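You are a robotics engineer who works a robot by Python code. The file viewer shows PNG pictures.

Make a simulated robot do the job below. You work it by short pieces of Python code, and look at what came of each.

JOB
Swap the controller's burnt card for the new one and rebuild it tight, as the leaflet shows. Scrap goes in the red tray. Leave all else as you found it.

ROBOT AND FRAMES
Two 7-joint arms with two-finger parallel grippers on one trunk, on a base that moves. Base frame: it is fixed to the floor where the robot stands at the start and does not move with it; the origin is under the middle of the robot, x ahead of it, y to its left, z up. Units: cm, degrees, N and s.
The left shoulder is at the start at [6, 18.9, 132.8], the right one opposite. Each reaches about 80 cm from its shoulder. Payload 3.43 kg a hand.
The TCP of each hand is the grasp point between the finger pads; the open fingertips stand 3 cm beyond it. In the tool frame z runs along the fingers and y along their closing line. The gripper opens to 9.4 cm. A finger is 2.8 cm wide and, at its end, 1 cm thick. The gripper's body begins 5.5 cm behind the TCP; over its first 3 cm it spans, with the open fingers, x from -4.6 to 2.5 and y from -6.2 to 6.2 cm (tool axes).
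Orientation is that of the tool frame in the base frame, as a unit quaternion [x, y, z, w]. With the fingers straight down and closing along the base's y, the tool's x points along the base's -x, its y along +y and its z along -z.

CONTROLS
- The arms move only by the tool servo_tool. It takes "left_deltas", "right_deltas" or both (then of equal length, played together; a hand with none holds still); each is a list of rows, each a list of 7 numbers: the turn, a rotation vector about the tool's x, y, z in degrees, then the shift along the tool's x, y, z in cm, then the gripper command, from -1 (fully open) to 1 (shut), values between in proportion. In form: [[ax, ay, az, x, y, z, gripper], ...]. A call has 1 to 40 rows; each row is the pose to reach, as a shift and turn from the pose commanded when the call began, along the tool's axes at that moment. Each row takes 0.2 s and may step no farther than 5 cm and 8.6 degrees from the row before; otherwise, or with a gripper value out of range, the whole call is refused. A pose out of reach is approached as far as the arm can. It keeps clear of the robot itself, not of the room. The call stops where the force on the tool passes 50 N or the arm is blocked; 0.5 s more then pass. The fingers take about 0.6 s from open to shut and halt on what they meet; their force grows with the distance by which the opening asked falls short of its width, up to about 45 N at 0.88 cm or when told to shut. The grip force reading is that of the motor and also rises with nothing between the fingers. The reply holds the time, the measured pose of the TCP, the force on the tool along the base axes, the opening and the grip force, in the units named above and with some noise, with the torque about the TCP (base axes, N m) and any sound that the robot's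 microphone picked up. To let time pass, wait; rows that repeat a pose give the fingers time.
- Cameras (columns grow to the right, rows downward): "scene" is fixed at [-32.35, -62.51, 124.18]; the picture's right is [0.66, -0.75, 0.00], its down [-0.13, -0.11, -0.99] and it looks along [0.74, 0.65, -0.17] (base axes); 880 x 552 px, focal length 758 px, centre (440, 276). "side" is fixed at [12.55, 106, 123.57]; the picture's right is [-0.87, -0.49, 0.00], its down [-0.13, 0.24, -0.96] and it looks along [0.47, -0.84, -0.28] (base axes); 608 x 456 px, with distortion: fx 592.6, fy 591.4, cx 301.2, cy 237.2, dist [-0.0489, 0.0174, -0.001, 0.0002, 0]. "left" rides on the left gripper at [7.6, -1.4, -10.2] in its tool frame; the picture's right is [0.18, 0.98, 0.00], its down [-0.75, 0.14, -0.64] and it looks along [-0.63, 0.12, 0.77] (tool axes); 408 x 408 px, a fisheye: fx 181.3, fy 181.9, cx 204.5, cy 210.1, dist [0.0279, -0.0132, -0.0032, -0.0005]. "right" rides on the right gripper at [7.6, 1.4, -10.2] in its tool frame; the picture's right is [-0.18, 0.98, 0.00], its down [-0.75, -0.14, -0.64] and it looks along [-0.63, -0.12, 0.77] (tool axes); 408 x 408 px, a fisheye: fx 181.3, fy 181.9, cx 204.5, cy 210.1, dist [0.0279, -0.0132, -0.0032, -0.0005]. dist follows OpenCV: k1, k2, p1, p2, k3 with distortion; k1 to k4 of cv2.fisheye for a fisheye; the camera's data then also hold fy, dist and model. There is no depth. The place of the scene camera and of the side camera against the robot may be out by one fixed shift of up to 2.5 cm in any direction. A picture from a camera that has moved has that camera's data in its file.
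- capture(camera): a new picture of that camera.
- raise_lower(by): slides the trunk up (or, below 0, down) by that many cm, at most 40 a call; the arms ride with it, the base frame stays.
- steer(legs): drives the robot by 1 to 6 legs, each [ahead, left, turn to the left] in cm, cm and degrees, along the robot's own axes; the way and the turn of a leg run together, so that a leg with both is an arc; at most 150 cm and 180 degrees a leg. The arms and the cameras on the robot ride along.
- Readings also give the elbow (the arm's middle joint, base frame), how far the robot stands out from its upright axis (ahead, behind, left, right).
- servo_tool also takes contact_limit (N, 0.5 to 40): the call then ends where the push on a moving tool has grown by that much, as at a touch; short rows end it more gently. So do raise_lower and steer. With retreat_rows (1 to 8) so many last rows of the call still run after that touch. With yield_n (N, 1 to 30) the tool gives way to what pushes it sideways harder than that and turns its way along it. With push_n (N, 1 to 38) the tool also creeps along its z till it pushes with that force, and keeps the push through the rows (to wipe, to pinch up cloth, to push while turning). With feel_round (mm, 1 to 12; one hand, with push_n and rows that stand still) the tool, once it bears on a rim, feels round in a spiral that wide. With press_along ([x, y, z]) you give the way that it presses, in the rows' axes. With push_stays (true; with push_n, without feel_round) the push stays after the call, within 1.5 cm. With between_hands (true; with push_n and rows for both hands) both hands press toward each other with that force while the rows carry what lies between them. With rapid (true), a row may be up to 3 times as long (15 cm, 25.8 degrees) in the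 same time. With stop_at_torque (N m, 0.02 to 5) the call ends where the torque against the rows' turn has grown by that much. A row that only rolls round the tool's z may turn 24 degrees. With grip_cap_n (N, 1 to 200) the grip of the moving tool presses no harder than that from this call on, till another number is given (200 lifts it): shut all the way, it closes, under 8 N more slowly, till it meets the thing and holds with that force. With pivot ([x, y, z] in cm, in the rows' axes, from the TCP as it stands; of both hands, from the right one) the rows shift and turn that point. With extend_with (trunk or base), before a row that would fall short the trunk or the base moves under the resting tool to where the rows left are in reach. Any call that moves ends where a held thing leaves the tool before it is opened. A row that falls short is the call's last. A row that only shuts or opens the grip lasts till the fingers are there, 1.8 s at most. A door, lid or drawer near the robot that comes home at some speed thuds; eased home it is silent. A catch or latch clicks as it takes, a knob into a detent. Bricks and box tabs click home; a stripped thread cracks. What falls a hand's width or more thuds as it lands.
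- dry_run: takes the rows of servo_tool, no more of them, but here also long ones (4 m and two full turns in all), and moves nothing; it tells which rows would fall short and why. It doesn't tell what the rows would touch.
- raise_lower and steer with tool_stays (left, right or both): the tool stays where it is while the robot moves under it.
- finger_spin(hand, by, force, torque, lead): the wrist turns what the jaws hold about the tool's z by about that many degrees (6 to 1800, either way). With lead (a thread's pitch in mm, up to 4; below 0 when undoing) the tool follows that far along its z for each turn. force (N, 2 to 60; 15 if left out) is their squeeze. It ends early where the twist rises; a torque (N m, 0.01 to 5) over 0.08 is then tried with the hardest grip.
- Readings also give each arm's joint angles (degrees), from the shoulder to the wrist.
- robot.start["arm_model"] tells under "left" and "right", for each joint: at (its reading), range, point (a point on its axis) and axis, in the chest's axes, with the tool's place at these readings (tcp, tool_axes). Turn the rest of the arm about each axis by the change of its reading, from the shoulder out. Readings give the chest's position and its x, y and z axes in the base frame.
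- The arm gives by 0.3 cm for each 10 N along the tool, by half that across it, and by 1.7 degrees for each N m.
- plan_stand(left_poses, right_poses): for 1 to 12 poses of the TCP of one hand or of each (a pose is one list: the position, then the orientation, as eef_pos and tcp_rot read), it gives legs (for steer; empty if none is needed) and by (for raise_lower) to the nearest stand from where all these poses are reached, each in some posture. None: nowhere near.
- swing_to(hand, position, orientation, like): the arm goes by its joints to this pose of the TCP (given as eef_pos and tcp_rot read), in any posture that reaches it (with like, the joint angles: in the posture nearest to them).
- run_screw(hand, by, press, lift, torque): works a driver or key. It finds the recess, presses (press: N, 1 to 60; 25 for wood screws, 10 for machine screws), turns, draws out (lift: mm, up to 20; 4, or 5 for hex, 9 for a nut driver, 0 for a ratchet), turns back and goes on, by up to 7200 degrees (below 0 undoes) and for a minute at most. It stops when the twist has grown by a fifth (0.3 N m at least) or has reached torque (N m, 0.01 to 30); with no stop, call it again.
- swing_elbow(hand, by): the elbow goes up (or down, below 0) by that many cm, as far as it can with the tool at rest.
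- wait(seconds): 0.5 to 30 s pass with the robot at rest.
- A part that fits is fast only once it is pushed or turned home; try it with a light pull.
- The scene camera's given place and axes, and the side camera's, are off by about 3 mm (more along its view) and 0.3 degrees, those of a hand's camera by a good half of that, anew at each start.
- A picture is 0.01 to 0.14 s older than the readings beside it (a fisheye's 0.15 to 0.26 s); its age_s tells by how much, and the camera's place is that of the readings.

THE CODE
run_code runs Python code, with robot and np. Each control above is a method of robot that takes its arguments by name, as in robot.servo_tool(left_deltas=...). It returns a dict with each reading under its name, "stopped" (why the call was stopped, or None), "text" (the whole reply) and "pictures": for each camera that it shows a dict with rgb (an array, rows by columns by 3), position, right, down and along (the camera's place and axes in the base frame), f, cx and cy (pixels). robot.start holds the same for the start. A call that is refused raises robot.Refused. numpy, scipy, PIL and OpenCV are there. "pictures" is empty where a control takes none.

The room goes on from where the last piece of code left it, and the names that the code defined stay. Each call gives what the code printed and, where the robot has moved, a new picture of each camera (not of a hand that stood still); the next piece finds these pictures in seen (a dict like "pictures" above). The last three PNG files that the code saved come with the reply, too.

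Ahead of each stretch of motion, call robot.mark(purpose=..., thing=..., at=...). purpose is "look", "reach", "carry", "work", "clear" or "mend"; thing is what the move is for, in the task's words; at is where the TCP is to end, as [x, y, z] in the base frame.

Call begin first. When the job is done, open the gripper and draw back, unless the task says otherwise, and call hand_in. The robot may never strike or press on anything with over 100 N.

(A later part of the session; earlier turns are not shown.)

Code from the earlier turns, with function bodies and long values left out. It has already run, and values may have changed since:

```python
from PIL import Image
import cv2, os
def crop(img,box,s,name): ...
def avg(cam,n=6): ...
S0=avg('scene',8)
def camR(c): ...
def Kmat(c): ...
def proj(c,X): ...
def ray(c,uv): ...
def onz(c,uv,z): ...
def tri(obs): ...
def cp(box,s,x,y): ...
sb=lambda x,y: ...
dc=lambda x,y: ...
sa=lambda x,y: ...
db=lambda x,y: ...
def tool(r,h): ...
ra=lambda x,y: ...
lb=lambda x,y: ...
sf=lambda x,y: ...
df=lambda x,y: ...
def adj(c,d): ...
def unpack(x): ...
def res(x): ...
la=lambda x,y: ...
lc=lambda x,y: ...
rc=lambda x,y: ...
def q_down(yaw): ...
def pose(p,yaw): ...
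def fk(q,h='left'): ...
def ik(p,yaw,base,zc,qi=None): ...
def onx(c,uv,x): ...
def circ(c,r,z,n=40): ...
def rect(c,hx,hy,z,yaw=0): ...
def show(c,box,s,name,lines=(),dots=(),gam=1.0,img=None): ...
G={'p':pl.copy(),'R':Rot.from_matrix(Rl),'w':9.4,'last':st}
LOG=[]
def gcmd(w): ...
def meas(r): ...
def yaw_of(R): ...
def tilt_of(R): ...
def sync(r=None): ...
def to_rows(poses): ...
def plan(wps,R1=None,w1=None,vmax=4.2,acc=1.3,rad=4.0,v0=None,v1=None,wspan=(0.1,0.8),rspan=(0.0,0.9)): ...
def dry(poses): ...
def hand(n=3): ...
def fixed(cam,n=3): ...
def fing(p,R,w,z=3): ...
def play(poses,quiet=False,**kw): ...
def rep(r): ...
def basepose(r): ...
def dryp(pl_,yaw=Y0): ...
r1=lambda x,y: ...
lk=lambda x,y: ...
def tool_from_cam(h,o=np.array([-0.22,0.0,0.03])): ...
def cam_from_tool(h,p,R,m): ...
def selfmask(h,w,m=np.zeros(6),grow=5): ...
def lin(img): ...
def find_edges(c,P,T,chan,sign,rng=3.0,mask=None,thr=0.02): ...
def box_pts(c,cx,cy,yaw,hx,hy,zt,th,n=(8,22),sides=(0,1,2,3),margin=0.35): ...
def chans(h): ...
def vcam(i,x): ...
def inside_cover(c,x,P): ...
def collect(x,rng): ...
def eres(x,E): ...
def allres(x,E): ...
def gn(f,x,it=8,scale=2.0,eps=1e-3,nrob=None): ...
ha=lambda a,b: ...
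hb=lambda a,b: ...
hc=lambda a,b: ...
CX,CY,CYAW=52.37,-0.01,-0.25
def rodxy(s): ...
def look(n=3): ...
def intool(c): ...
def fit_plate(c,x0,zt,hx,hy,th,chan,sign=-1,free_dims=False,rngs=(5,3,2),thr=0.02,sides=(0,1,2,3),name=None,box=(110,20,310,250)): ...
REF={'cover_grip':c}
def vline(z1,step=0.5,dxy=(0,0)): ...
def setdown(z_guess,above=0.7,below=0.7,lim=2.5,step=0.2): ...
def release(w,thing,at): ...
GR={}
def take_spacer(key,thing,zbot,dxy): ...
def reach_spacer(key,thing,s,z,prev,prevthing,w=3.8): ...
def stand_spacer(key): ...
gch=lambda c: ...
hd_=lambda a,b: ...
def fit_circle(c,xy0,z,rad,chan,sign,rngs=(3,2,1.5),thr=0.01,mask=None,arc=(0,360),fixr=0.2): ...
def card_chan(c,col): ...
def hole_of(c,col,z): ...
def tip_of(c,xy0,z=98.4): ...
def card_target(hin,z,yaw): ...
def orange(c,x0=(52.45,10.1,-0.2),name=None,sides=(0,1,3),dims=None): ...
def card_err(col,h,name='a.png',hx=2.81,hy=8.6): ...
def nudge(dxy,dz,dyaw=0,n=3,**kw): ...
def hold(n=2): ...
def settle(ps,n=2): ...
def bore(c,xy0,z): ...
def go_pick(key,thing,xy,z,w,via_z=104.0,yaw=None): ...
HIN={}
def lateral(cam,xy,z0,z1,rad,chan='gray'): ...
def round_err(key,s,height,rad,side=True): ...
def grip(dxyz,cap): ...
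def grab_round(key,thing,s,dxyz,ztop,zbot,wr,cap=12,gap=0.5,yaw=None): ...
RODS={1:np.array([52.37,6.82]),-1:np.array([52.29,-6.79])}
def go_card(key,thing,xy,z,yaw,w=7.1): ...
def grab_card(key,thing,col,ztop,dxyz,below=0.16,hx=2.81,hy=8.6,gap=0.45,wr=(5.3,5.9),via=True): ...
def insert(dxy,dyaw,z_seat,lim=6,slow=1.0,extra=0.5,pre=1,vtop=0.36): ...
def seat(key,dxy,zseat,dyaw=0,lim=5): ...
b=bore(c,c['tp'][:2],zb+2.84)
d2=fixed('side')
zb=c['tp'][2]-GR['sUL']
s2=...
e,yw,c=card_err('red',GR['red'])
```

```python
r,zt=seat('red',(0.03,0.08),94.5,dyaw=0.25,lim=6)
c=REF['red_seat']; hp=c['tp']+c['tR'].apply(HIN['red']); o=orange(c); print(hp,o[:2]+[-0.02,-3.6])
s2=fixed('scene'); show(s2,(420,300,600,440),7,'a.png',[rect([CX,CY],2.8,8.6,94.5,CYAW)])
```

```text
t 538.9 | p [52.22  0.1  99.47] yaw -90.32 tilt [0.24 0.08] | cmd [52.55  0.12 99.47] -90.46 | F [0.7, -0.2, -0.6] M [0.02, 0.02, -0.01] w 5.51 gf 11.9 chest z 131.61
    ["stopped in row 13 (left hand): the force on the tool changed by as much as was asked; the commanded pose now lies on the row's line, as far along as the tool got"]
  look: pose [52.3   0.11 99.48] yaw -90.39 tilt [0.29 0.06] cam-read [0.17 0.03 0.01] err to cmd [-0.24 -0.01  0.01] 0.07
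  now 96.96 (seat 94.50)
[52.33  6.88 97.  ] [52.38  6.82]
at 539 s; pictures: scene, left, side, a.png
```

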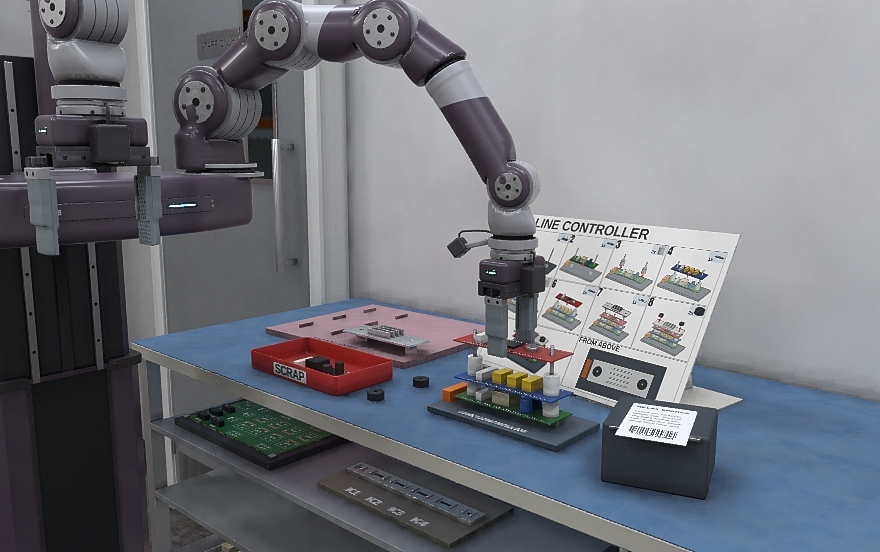

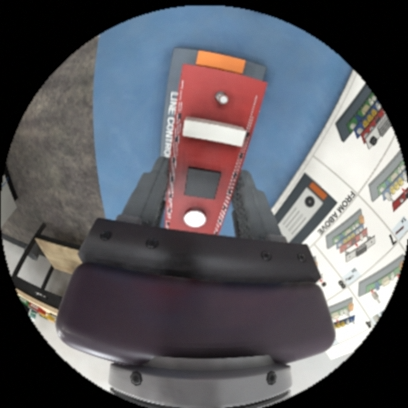

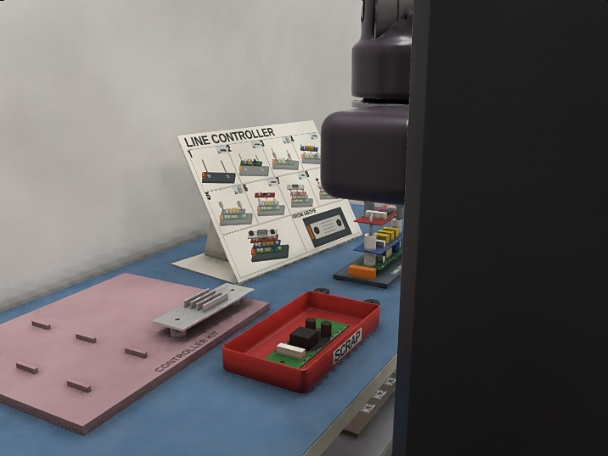

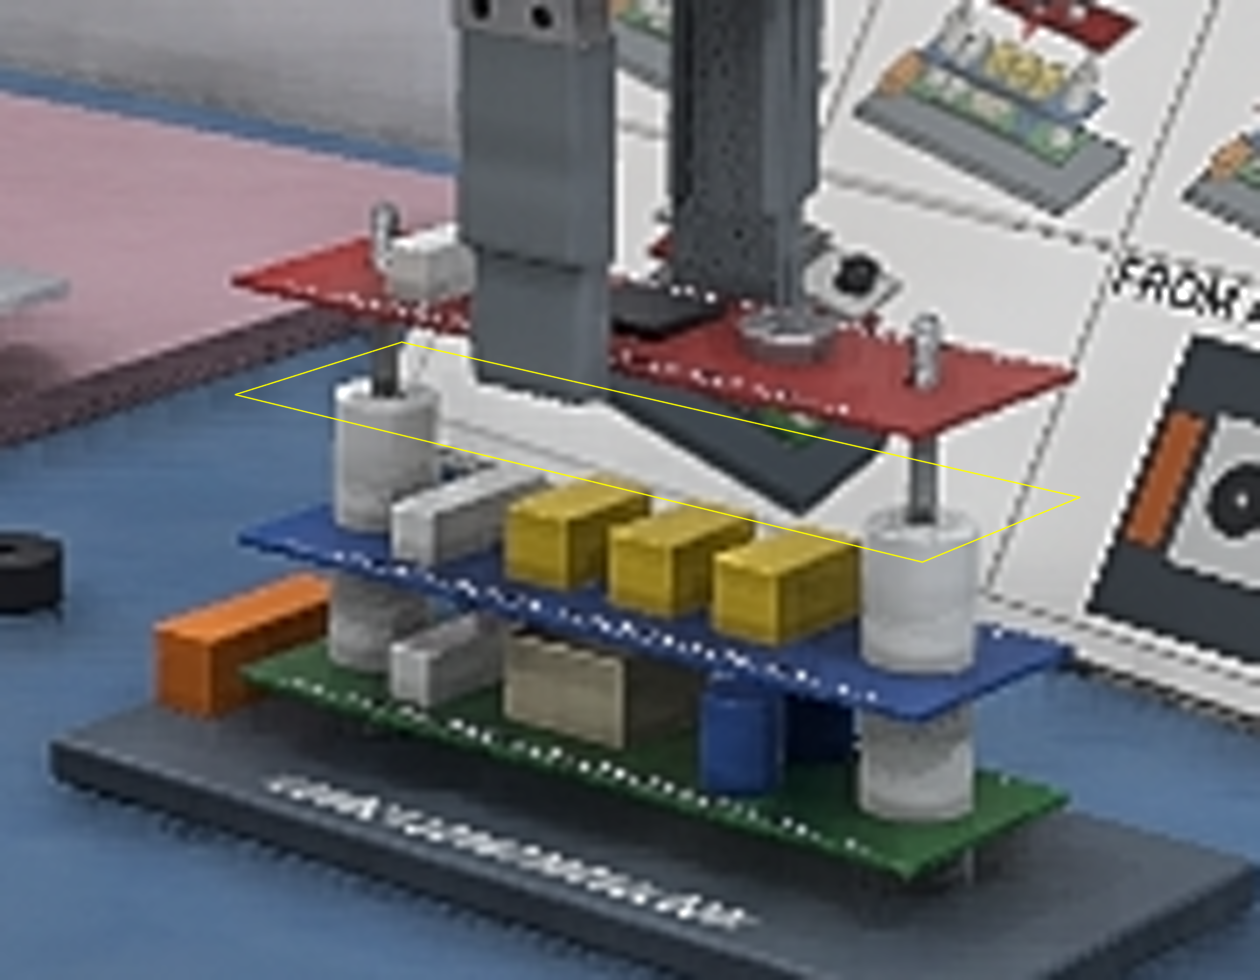

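```python
r=insert((0.04,-0.06),-0.05,94.5+GR['red'],lim=7,slow=0.3,pre=1)
c=look(); zt=c['tp'][2]-GR['red']; print(zt)
if abs(zt-94.5)<0.3:
    p0=G['p'].copy(); release(7.0,'red card',[p0[0],p0[1],103])
    t=np.array([65.88,39.45,91.8])+[0.1,0.03,0]
    robot.mark(purpose='reach',thing='controller cover',at=list(map(float,t)))
    ps=plan([[p0[0],p0[1],104],[58,18,103.5],[t[0],t[1],99],t],q_down(-90.25),7.3,rad=[2.5,8,4],v1=(2.5,0.6),acc=1.1)
    r=play(settle(ps,1)); c=look(); REF['cover_pick']=c
    xr=fit_plate(c,[65.9,39.4,-0.1],89.6,2.87,9.01,0.3,card_chan(c,'cover'),name='a.png')
    s2=fixed('scene'); show(s2,(420,300,600,440),7,'b.png')
```

```text
t 542.9 | p [52.38  0.03 96.95] yaw -90.49 tilt [ 0.16 -0.  ] | cmd [52.59  0.06 96.95] -90.51 | F [0.4, -0.2, 0.6] M [-0.01, -0.01, -0.02] w 5.51 gf 12.2 chest z 131.62
    ["stopped in row 16 (left hand): the force on the tool changed by as much as was asked; the commanded pose now lies on the row's line, as far along as the tool got"]
  look: pose [52.42  0.03 96.92] yaw -90.49 tilt [ 0.21 -0.01] cam-read [ 0.07  0.   -0.05] err to cmd [-0.17 -0.03 -0.03] 0.03
94.41038334489886
t 543.6 | p [52.28  0.14 96.86] yaw -90.49 tilt [0. 0.] | cmd [52.59  0.06 96.95] -90.51 | F [0.3, -0.1, 1.0] M [-0.01, 0.01, -0.03] w 7.03 gf 0.0 chest z 131.62
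t 548.8 | p [65.78 39.39 91.66] yaw -90.65 tilt [ 0.16 -0.33] | cmd [65.98 39.48 91.8 ] -90.25 | F [0.3, -0.5, 0.0] M [-0.04, -0.01, 0.02] w 7.25 gf 0.0 chest z 131.65
  look: pose [65.84 39.48 91.6 ] yaw -90.60 tilt [ 0.22 -0.25] cam-read [ 0.12  0.18 -0.11] err to cmd [-0.14 -0.   -0.2 ] -0.35
  plate [65.84 39.42 -0.16  2.85  9.01] sd [0.   0.01 0.05 0.   0.  ] n 66 med res 0.08 px
at 549 s; pictures: scene, left, side, a.png, b.png
```

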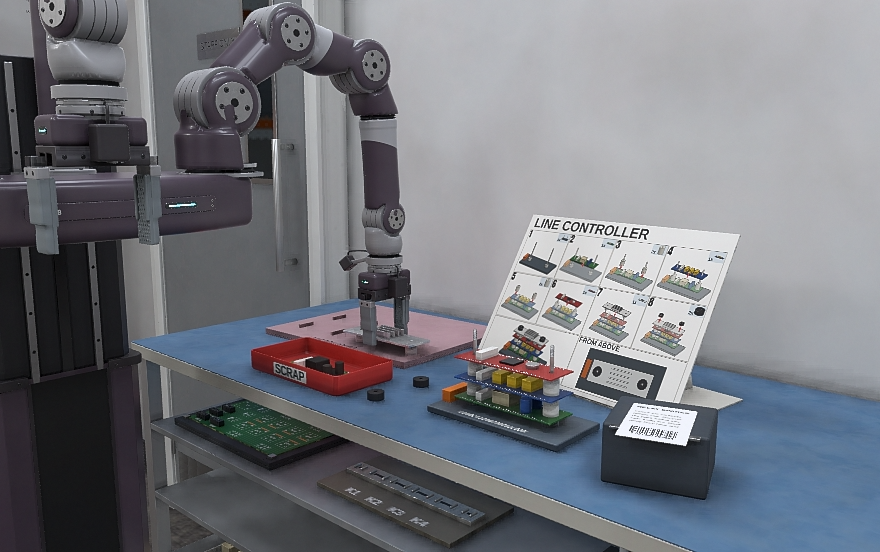

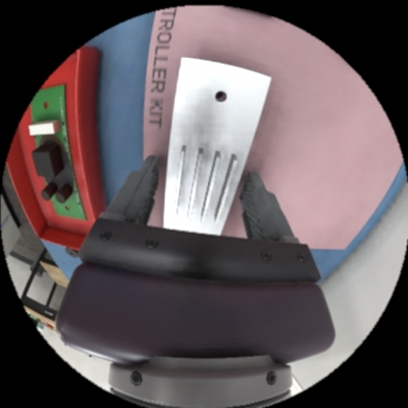

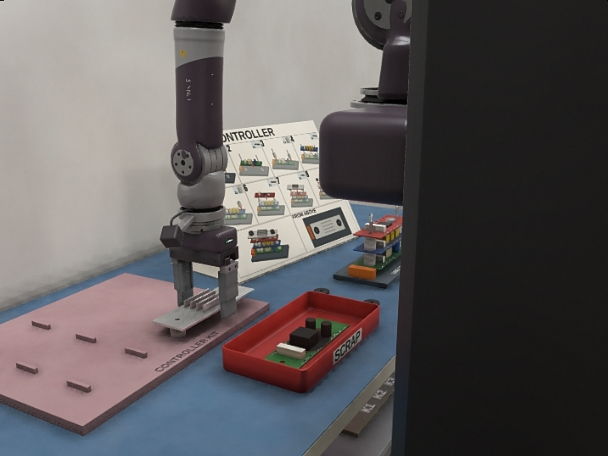

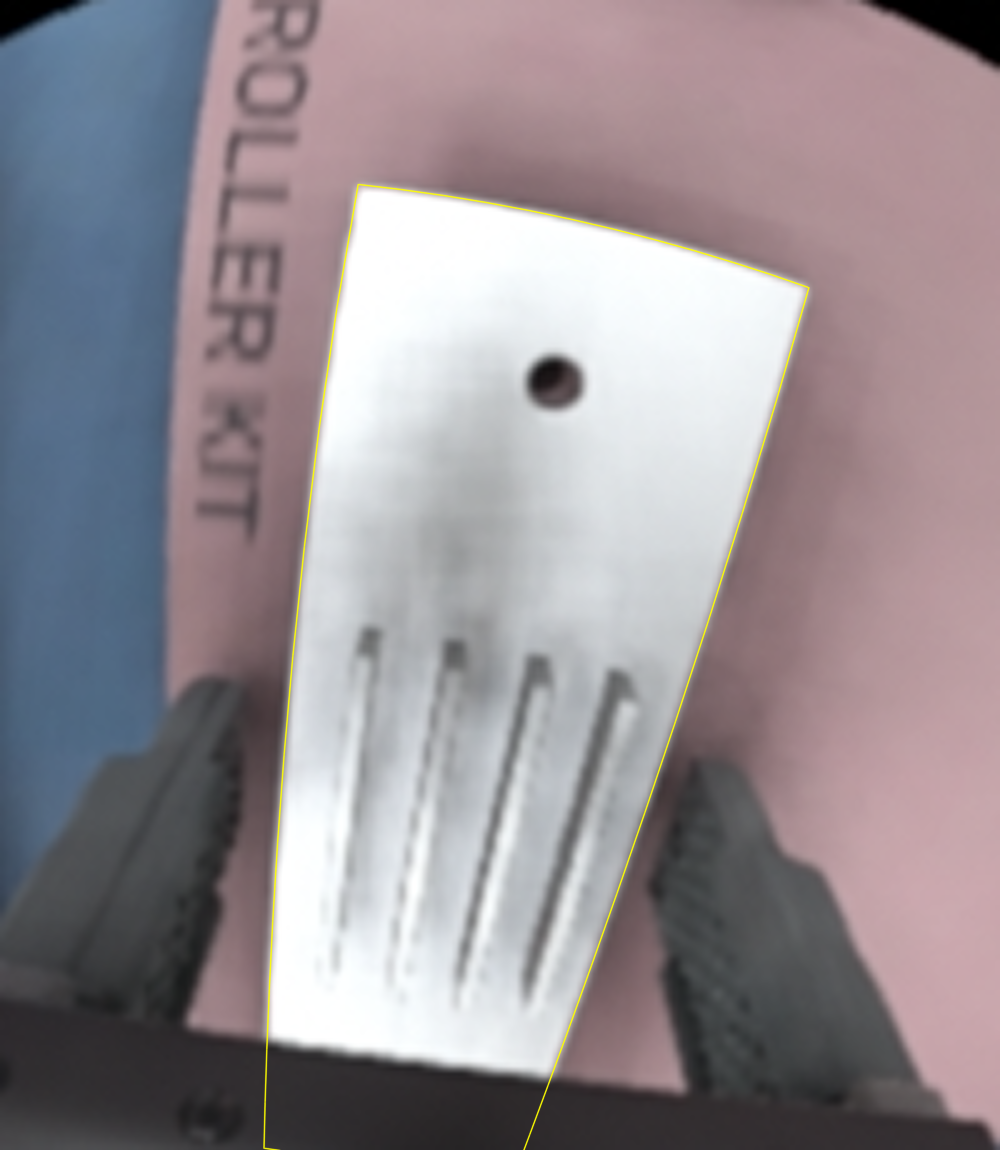

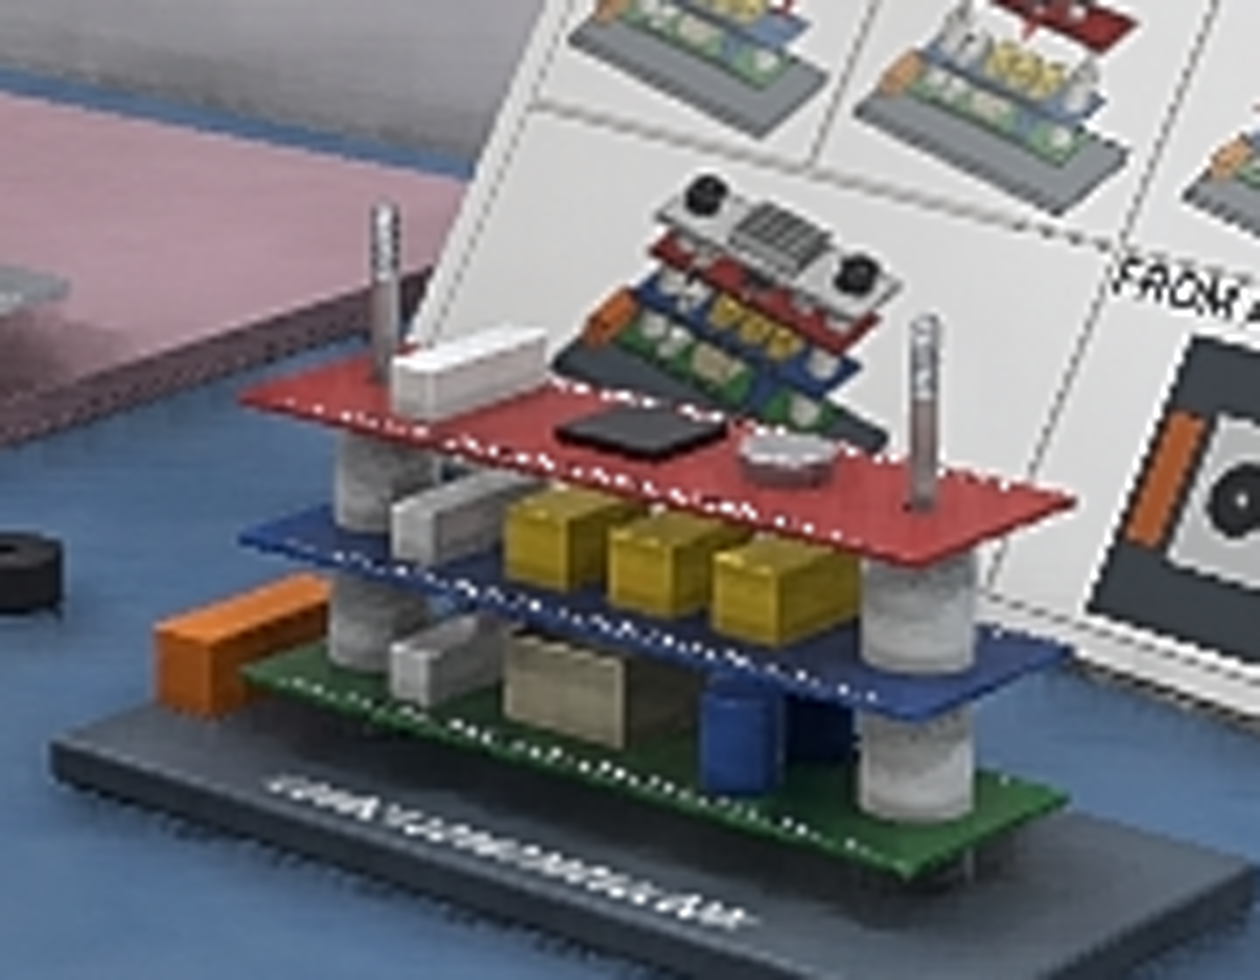

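```python
c=look()
show(c,(0,0,408,408),2,'a.png')
show(REF['cover_up'],(0,0,408,408),2,'b.png')
```

```text
  look: pose [65.84 39.48 91.6 ] yaw -90.60 tilt [ 0.22 -0.25] cam-read [ 0.12  0.18 -0.11] err to cmd [-0.14 -0.   -0.2 ] -0.35
at 549 s; pictures: a.png, b.png
```

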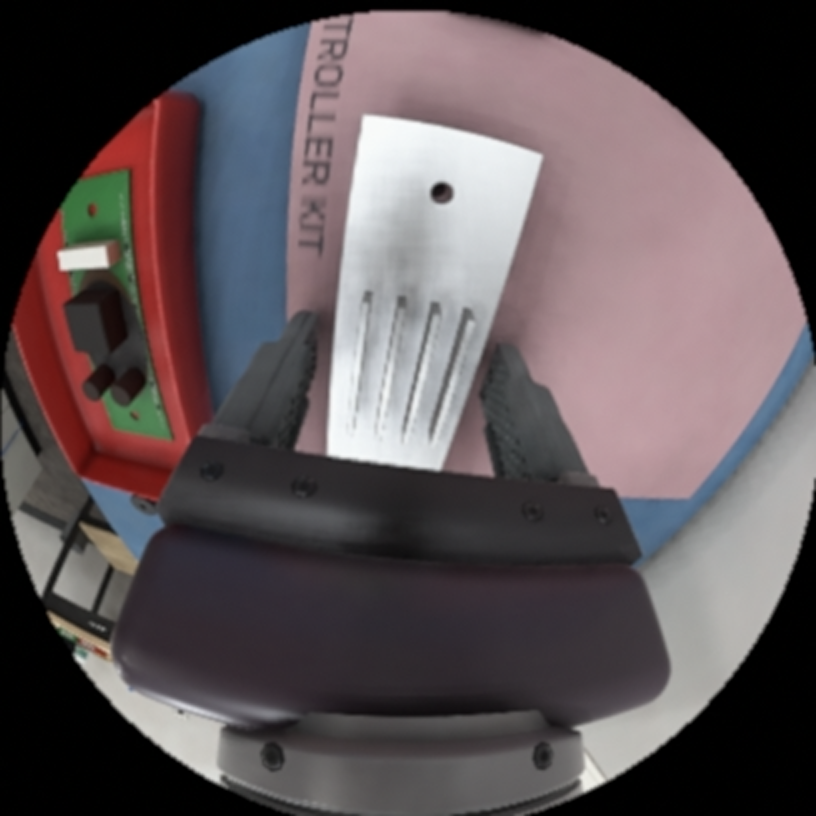

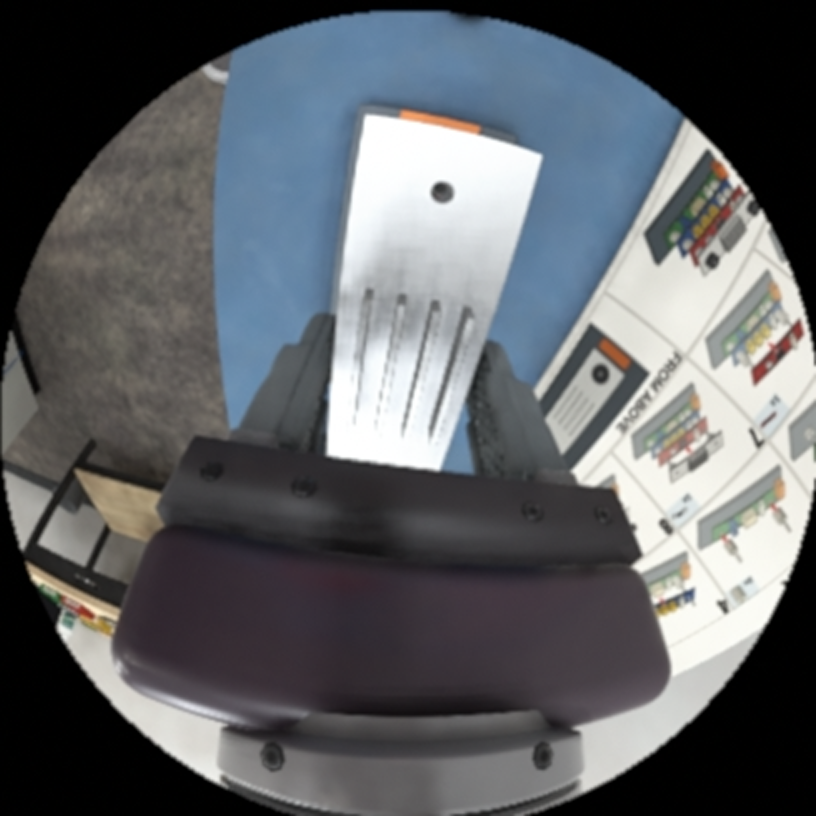

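```python
r=grab_card('cover','controller cover','cover',89.6,[0,0,0.05],below=2.4,hx=2.87,hy=9.01,wr=(5.5,6.0))
import time; time.sleep(0.3)
e,yw,c=card_err('cover',GR['cover'],hx=2.87,hy=9.01); REF['cover_hover']=c
s2=fixed('scene'); show(s2,(420,280,600,440),5,'b.png')
d2=fixed('side'); u,v=proj(d2,[CX,CY,96])[0].astype(int); show(d2,(u-70,v-60,u+70,v+60),7,'c.png')
```

```text
t 550.1 | p [65.77 39.39 91.67] yaw -90.16 tilt [-0.08 -0.24] | cmd [65.98 39.48 91.85] -90.25 | F [-0.1, -0.7, -0.2] M [0.08, 0.01, 0.01] w 5.81 gf 13.0 chest z 131.65
  look: pose [65.83 39.48 91.62] yaw -90.22 tilt [-0.04 -0.17] cam-read [ 0.11  0.18 -0.11] err to cmd [-0.15 -0.   -0.23] 0.03
  plate [65.82 39.44  0.07  2.85  9.01] sd [0.01 0.01 0.05 0.   0.  ] n 49 med res 0.08 px
  hole in tool [ 6.81 -0.04  2.  ] yaw in tool 0.29
25
every row is in reach
t 555.6 | p [ 52.31  -0.1  103.39] yaw -90.16 tilt [ 0.08 -0.08] | cmd [ 52.56  -0.   103.5 ] -90.44 | F [-1.2, 0.4, -1.8] M [-0.01, 0.0, 0.01] w 5.8 gf 12.5 chest z 131.47
  look: pose [ 52.3   -0.15 103.4 ] yaw -90.20 tilt [ 0.11 -0.09] cam-read [-0.03 -0.09  0.03] err to cmd [-0.26 -0.14 -0.1 ] 0.24
  plate [52.28 -0.18  0.06  2.86  9.01] sd [0.01 0.01 0.05 0.   0.  ] n 49 med res 0.10 px
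  hole [52.28  6.66  0.35] tip [52.29  6.71] need [0.01 0.05] card yaw 0.06 card top 101.39
at 556 s; pictures: scene, left, side, a.png, b.png, c.png
```

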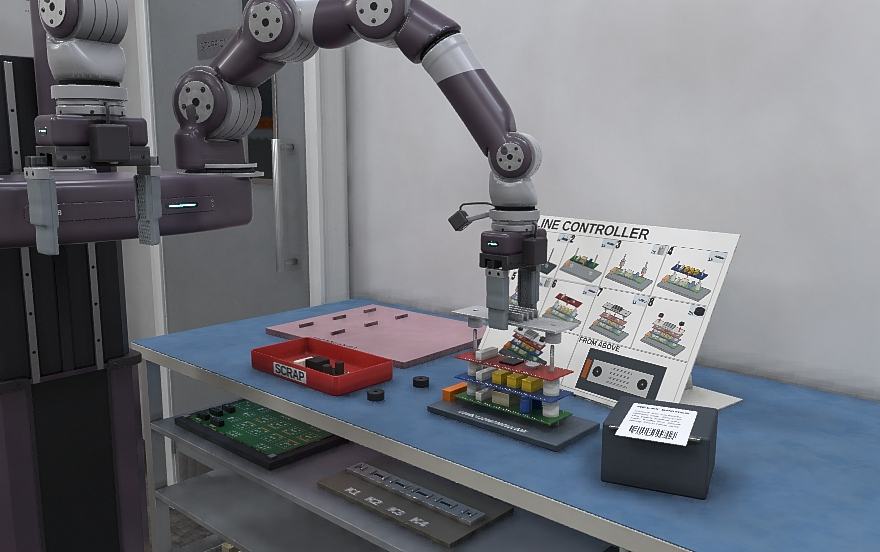

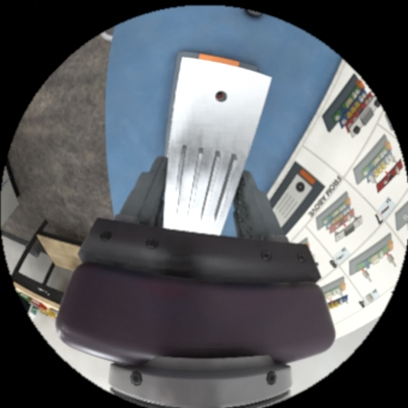

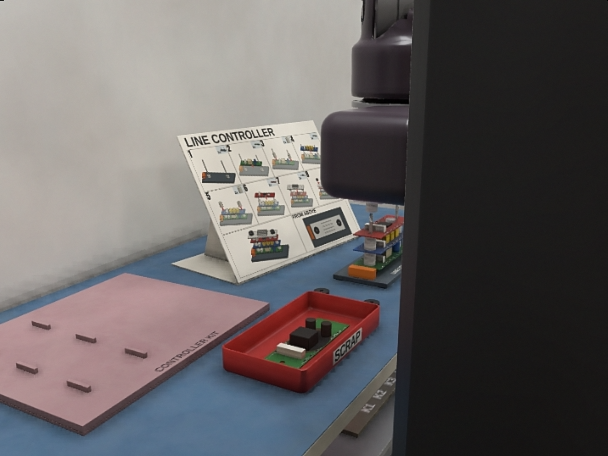

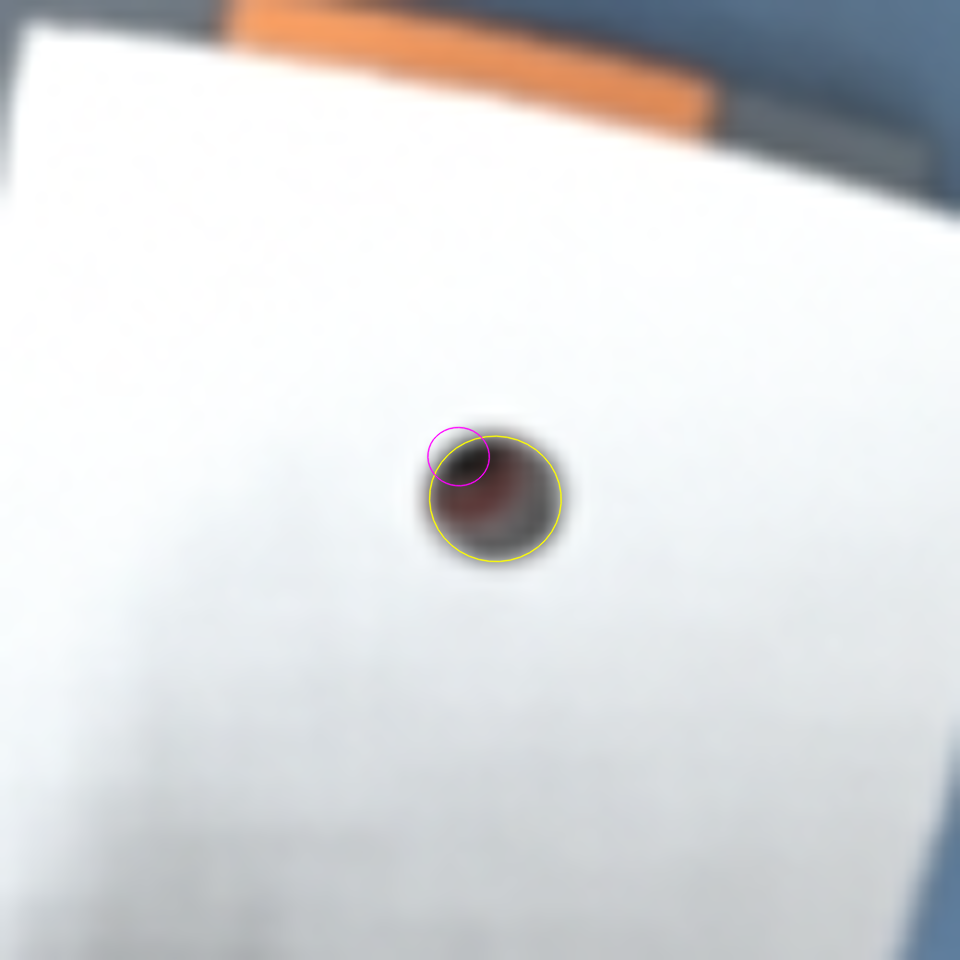

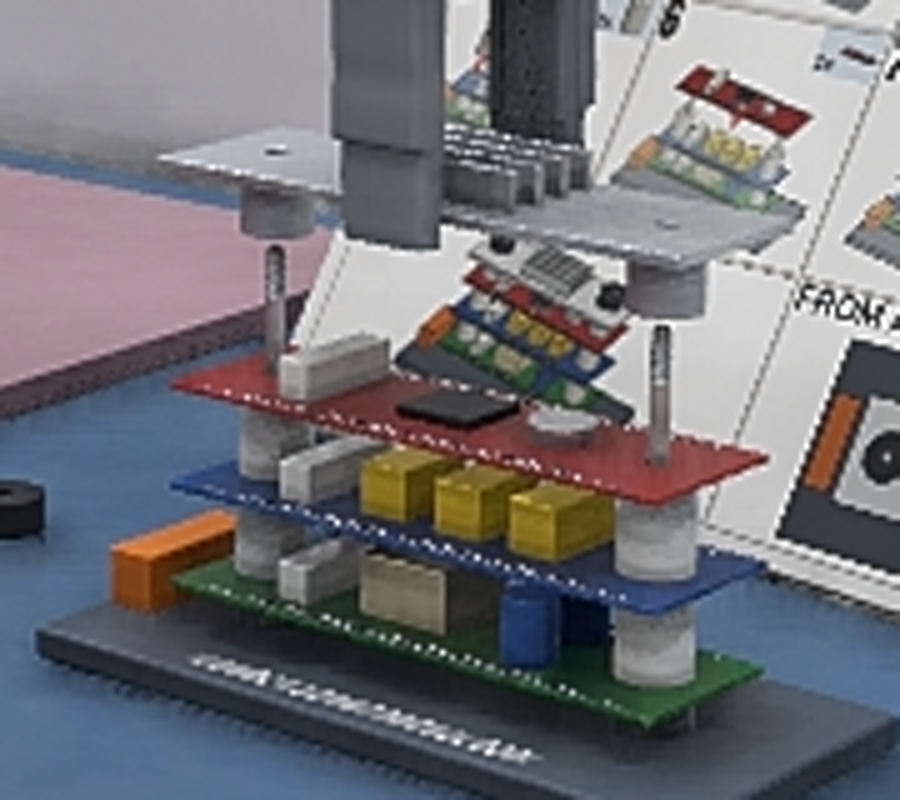

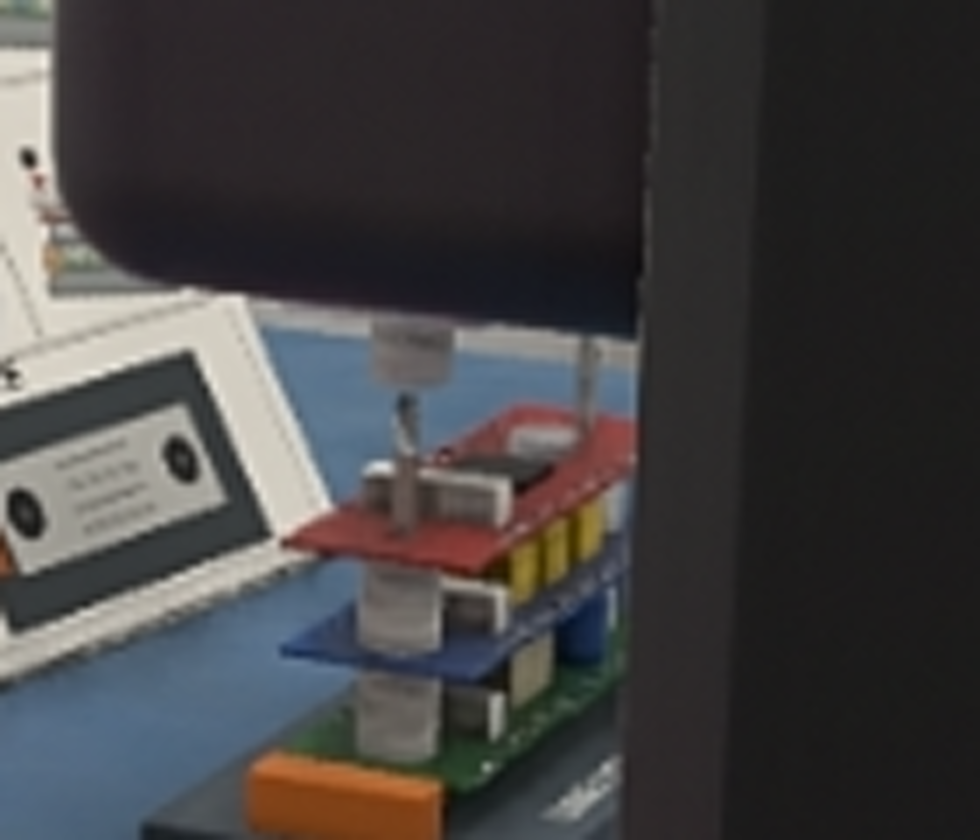

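```python
s2=fixed('scene',5); d2=fixed('side',5)
for s in (1,-1):
    o1=lateral(s2,RODS[s],99.25,99.8,1.1); o2=lateral(s2,RODS[s],97.1,98.0,0.28)
    print('scene',s,'foot',np.round(o1[:2],3),'rod',np.round(o2[:2],3),'dir',o1[2],'need %.3f'%(o2[0]-o1[0]))
o1=lateral(d2,RODS[1],99.25,99.8,1.1); o2=lateral(d2,RODS[1],96.9,98.0,0.28)
print('side foot',np.round(o1[:2],3),'rod',np.round(o2[:2],3),'dir',o1[2],'need %.3f'%(o2[0]-o1[0]))
c0=REF['cover_up']; print(c0['tp'],yaw_of(c0['tR']),tilt_of(c0['tR']))
z=c0['tp'][2]-(c0['tp'][2]-101.4)
for cc,zz in ((c0,c0['tp'][2]-2.1),(c,c['tp'][2]-GR['cover'])):
    ho=hole_of(cc,'cover',zz); o=orange(cc); xn=fit_plate(cc,[ho[0],ho[1]-6.8,CYAW],zz,2.87,9.01,0.16,card_chan(cc,'cover'),thr=0.01); print(ho,o,o[:2]+[-0.02,-3.62]-ho[:2])
for k in ['red_hover','red_seat','blue_hover','blue_seat']:
    cc=REF[k]; print(k,cc['tp'],yaw_of(cc['tR']),tilt_of(cc['tR']))
```

```text
scene 1 foot [-0.    1.04] rod [0.01 0.3 ] dir [ 0.62 -0.78] need 0.009
scene -1 foot [0.06 1.07] rod [-0.04  0.28] dir [ 0.54 -0.84] need -0.103
side foot [0.07 1.09] rod [0.08 0.28] dir [-0.93 -0.37] need 0.008
[ 52.29   0.   103.55] -90.2364943920672 [ 0.11 -0.06]
  plate [52.28 -0.03 -0.05  2.85  9.01] sd [0.01 0.01 0.06 0.   0.  ] n 48 med res 0.10 px
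[52.28  6.82  0.35] [52.45 10.38  2.52  0.75] [ 0.15 -0.06]
  plate [52.28 -0.18  0.06  2.86  9.01] sd [0.01 0.01 0.05 0.   0.  ] n 49 med res 0.10 px
[52.28  6.66  0.35] [52.31 10.33  2.53  0.75] [0.01 0.05]
red_hover [ 52.35   0.06 101.46] -90.9493596107853 [ 0.33 -0.08]
red_seat [52.3   0.11 99.48] -90.39169488775971 [0.29 0.06]
blue_hover [ 52.37  -0.08 101.51] -90.3518464183009 [ 0.21 -0.11]
blue_seat [52.34 -0.07 99.38] -90.85561535346231 [ 0.1  -0.06]
at 556 s; pictures: none, as the robot has not moved
```

```python
robot.mark(purpose='carry',thing='controller cover',at=[52.3,-0.1,99.0])
r,zb=seat('cover',(-0.04,0.03),96.94,-0.45,lim=6)
s2=fixed('scene'); show(s2,(420,280,600,440),5,'b.png')
```

```text
t 560.8 | p [52.36 -0.01 99.05] yaw -90.73 tilt [ 0.08 -0.08] | cmd [52.52  0.03 99.05] -90.89 | F [0.4, -0.8, -2.1] M [-0.02, -0.02, 0.05] w 5.8 gf 12.0 chest z 131.47
    ["stopped in row 23 (left hand): the force on the tool changed by as much as was asked; the commanded pose now lies on the row's line, as far along as the tool got"]
  look: pose [52.35  0.01 99.07] yaw -90.75 tilt [ 0.07 -0.1 ] cam-read [-0.01  0.04  0.05] err to cmd [-0.16 -0.02  0.02] 0.14
  now 97.06 (seat 96.94)
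at 561 s; pictures: scene, left, side, b.png
```

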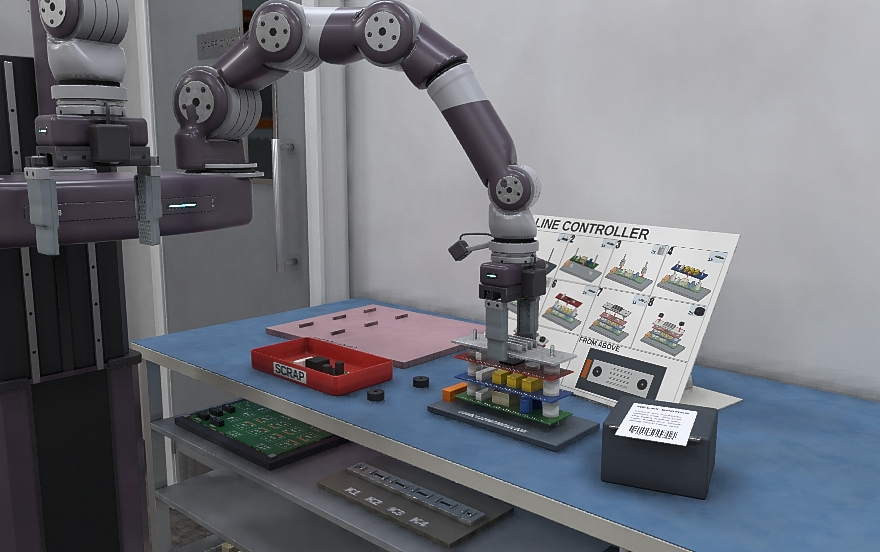

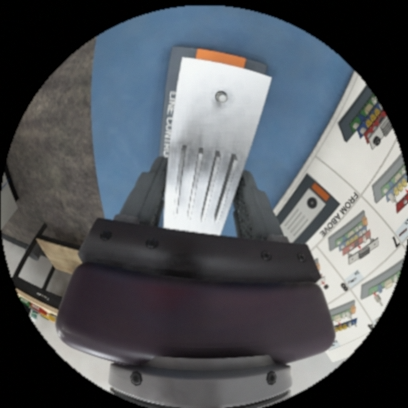

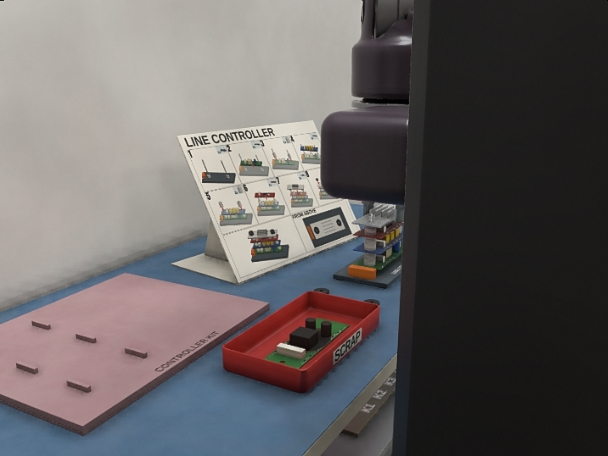

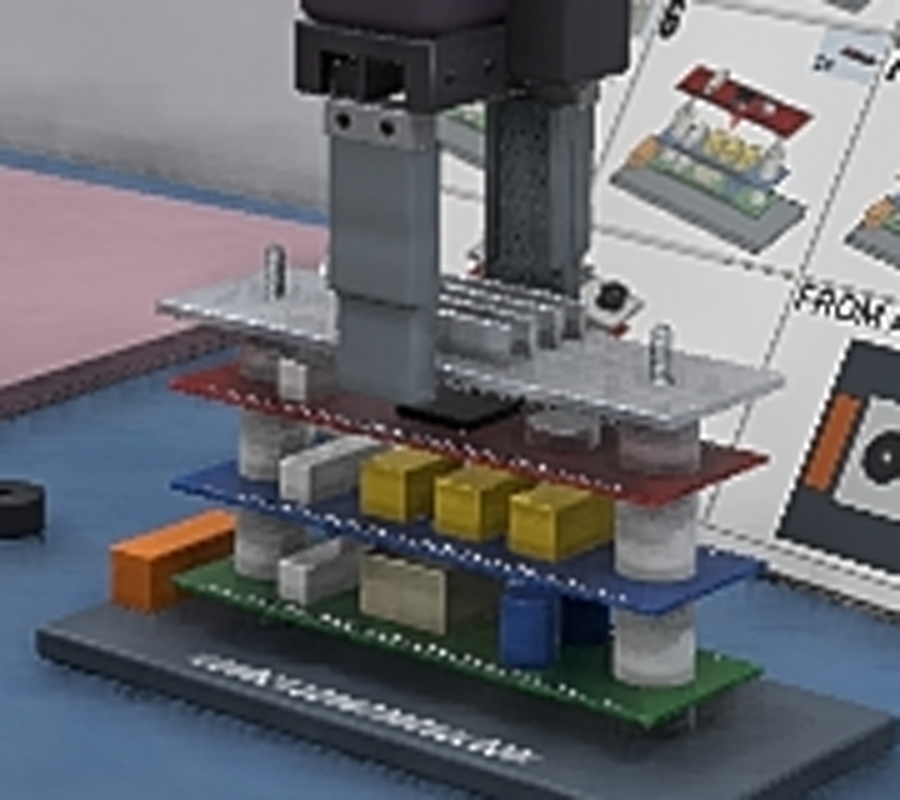

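```python
s2=fixed('scene',5)
a=S0['rgb'] if isinstance(S0,dict) else S0
box=(440,320,590,400)
im=np.vstack([cv2.resize(x[box[1]:box[3],box[0]:box[2]],None,fx=6,fy=6,interpolation=cv2.INTER_CUBIC) for x in (a,s2['rgb'])])
Image.fromarray(im).save('a.png')
for k,xy in (('L',(45.9,21.4)),('R',(55.5,20.7))):
    print(k,lateral(s2,xy,86.35,87.0,1.38))
show(s2,(355,365,440,410),11,'b.png',[circ((45.9,21.4),1.4,87.25),circ((55.5,20.7),1.4,87.25)])
print([ (k,REF[k]['tp']) for k in REF if 'pick' in k])
for k in ['sUL_pick','sUR_pick','sLL_pick','sLR_pick']:
    cc=REF[k]
    for xy in ((45.9,21.4),(55.5,20.7)):
        uv=proj(cc,[*xy,87.25])[0]; print(k,xy,uv)
```

```text
L (np.float64(-0.05297205937736593), np.float64(1.337313020154164), array([ 0.72, -0.69]))
R (np.float64(0.03633987476529488), np.float64(1.324795672209666), array([ 0.68, -0.73]))
[('sLL_pick', array([52.33, 16.9 , 90.64])), ('sLR_pick', array([45.8 , 16.84, 90.78])), ('blue_pick', array([75.92, 59.2 , 90.67])), ('sUR_pick', array([58.9 , 16.75, 90.73])), ('sUL_pick', array([58.92, 21.58, 90.83])), ('red_pick', array([85.46, 58.71, 90.44])), ('cover_pick', array([65.84, 39.48, 91.6 ]))]
sUL_pick (45.9, 21.4) [ 69.64 161.33]
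sUL_pick (55.5, 20.7) [161.83 177.65]
sUR_pick (45.9, 21.4) [ 63.01 113.18]
sUR_pick (55.5, 20.7) [166.55 124.27]
sLL_pick (45.9, 21.4) [128.46 114.22]
sLL_pick (55.5, 20.7) [250.   141.65]
sLR_pick (45.9, 21.4) [213.94 123.61]
sLR_pick (55.5, 20.7) [314.28 159.96]
at 561 s; pictures: a.png, b.png
```

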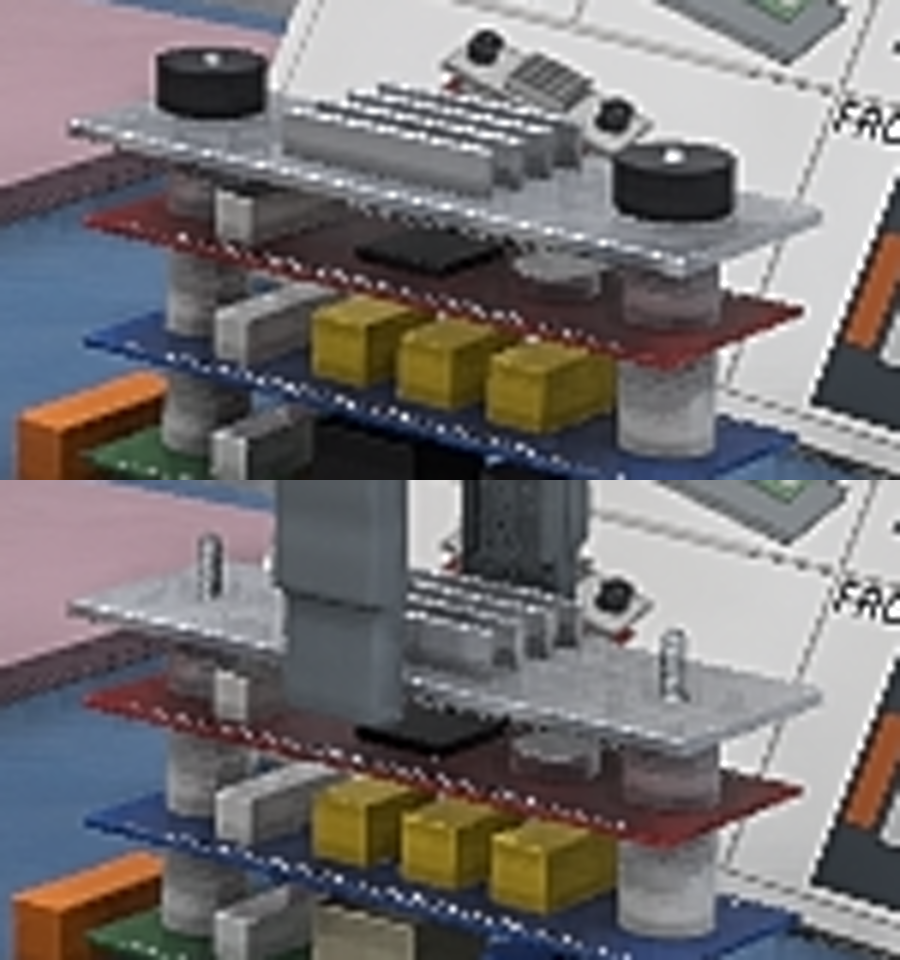

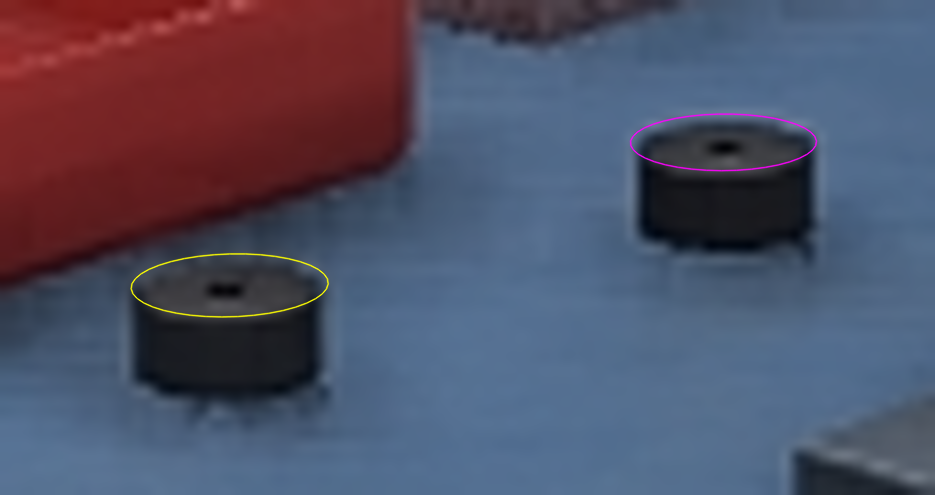

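```python
for k in ['sUL_pick','sUR_pick','sLL_pick','sLR_pick']:
    cc=REF[k]
    for xy in ((45.9,21.4),(55.5,20.7)):
        g=cc['rgb'].astype(np.float32)/255
        try: print(k,xy,bore(cc,xy,87.2))
        except Exception as ex: print(ex)
cc=REF['sLR_pick']; show(cc,(170,85,260,165),10,'a.png',[circ((45.9,21.4),1.38,87.2)],gam=0.6)
cc=REF['sUR_pick']; show(cc,(125,85,215,165),10,'b.png',[circ((55.5,20.7),1.38,87.2)],gam=0.6)
import inspect
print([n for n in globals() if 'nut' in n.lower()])
for i,r in enumerate(LOG[:40]):
    print(i,r['clock'],r['left_eef_pos'],'%.1f'%yaw_of(meas(r)[1]),r['left_grip_width'],r['left_ft_force'],r['left_joint angles'][-1],r['stopped'])
```

```text
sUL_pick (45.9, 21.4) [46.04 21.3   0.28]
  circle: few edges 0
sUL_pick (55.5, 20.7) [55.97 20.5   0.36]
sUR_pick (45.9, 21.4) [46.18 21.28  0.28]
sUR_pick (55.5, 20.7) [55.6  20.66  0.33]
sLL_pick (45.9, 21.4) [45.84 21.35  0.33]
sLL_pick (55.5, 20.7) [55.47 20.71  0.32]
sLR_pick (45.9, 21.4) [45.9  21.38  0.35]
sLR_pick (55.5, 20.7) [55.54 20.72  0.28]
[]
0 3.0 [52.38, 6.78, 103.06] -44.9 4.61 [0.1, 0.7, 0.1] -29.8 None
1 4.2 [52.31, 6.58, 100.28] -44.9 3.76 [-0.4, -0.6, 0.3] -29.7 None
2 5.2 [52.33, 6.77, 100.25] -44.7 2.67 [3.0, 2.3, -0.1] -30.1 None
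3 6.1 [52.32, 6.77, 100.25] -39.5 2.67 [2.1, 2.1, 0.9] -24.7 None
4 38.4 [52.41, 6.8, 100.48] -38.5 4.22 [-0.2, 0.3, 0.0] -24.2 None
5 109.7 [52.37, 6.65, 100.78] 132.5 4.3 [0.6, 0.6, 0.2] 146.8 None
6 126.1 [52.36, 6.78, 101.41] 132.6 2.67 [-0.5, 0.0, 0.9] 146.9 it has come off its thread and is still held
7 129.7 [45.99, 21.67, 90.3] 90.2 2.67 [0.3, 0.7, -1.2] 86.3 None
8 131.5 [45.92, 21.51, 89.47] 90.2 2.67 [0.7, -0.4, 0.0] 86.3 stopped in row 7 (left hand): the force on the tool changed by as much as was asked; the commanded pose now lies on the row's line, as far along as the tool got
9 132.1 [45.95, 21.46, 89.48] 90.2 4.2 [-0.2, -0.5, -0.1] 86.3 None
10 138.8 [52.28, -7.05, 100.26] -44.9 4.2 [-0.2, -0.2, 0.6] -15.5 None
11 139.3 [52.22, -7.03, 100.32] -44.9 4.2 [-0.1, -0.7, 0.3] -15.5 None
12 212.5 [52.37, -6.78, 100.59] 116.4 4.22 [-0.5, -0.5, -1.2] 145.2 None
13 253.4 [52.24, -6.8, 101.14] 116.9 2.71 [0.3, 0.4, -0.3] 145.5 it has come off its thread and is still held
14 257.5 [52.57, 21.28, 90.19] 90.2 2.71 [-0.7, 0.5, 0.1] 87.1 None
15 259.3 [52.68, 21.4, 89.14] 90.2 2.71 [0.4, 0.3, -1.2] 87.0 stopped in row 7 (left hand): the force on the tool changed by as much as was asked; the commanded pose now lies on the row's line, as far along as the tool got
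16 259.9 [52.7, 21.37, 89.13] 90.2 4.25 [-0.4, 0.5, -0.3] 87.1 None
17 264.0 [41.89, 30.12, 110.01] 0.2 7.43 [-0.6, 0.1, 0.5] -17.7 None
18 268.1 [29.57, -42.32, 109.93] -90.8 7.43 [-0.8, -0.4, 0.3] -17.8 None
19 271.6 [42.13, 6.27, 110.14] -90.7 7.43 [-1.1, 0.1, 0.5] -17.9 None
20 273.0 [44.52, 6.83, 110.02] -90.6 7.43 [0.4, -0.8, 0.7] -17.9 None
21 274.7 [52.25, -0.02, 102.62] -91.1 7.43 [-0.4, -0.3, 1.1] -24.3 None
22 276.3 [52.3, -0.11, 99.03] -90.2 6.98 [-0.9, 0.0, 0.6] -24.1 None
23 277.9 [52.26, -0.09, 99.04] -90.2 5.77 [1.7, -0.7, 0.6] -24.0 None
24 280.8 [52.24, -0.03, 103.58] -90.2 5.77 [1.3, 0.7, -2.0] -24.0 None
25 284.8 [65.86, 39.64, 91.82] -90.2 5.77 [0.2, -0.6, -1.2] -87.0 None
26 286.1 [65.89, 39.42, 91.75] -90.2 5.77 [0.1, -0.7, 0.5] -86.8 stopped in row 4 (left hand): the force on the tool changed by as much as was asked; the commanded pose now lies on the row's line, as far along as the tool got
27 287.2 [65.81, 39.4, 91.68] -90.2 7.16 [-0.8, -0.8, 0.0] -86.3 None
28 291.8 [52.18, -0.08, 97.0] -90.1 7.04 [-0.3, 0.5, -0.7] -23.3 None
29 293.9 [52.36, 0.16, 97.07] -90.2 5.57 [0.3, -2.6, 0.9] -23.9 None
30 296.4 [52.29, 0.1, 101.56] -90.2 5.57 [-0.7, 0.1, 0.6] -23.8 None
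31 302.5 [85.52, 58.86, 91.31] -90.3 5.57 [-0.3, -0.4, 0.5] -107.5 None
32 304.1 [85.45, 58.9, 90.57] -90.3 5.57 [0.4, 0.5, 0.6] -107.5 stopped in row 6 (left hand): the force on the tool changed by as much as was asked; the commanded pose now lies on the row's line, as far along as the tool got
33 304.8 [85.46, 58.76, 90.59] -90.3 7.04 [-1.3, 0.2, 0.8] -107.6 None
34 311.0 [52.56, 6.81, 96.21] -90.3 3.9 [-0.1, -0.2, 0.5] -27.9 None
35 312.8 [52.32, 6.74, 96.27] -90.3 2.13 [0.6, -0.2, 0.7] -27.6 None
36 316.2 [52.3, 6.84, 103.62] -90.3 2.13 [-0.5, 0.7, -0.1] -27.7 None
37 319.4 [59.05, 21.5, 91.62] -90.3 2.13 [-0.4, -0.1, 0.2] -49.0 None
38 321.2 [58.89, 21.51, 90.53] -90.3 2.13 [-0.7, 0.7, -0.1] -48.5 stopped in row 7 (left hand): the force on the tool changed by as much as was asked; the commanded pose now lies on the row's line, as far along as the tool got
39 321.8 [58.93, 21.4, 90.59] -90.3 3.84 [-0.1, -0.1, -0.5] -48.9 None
at 561 s; pictures: a.png, b.png
```

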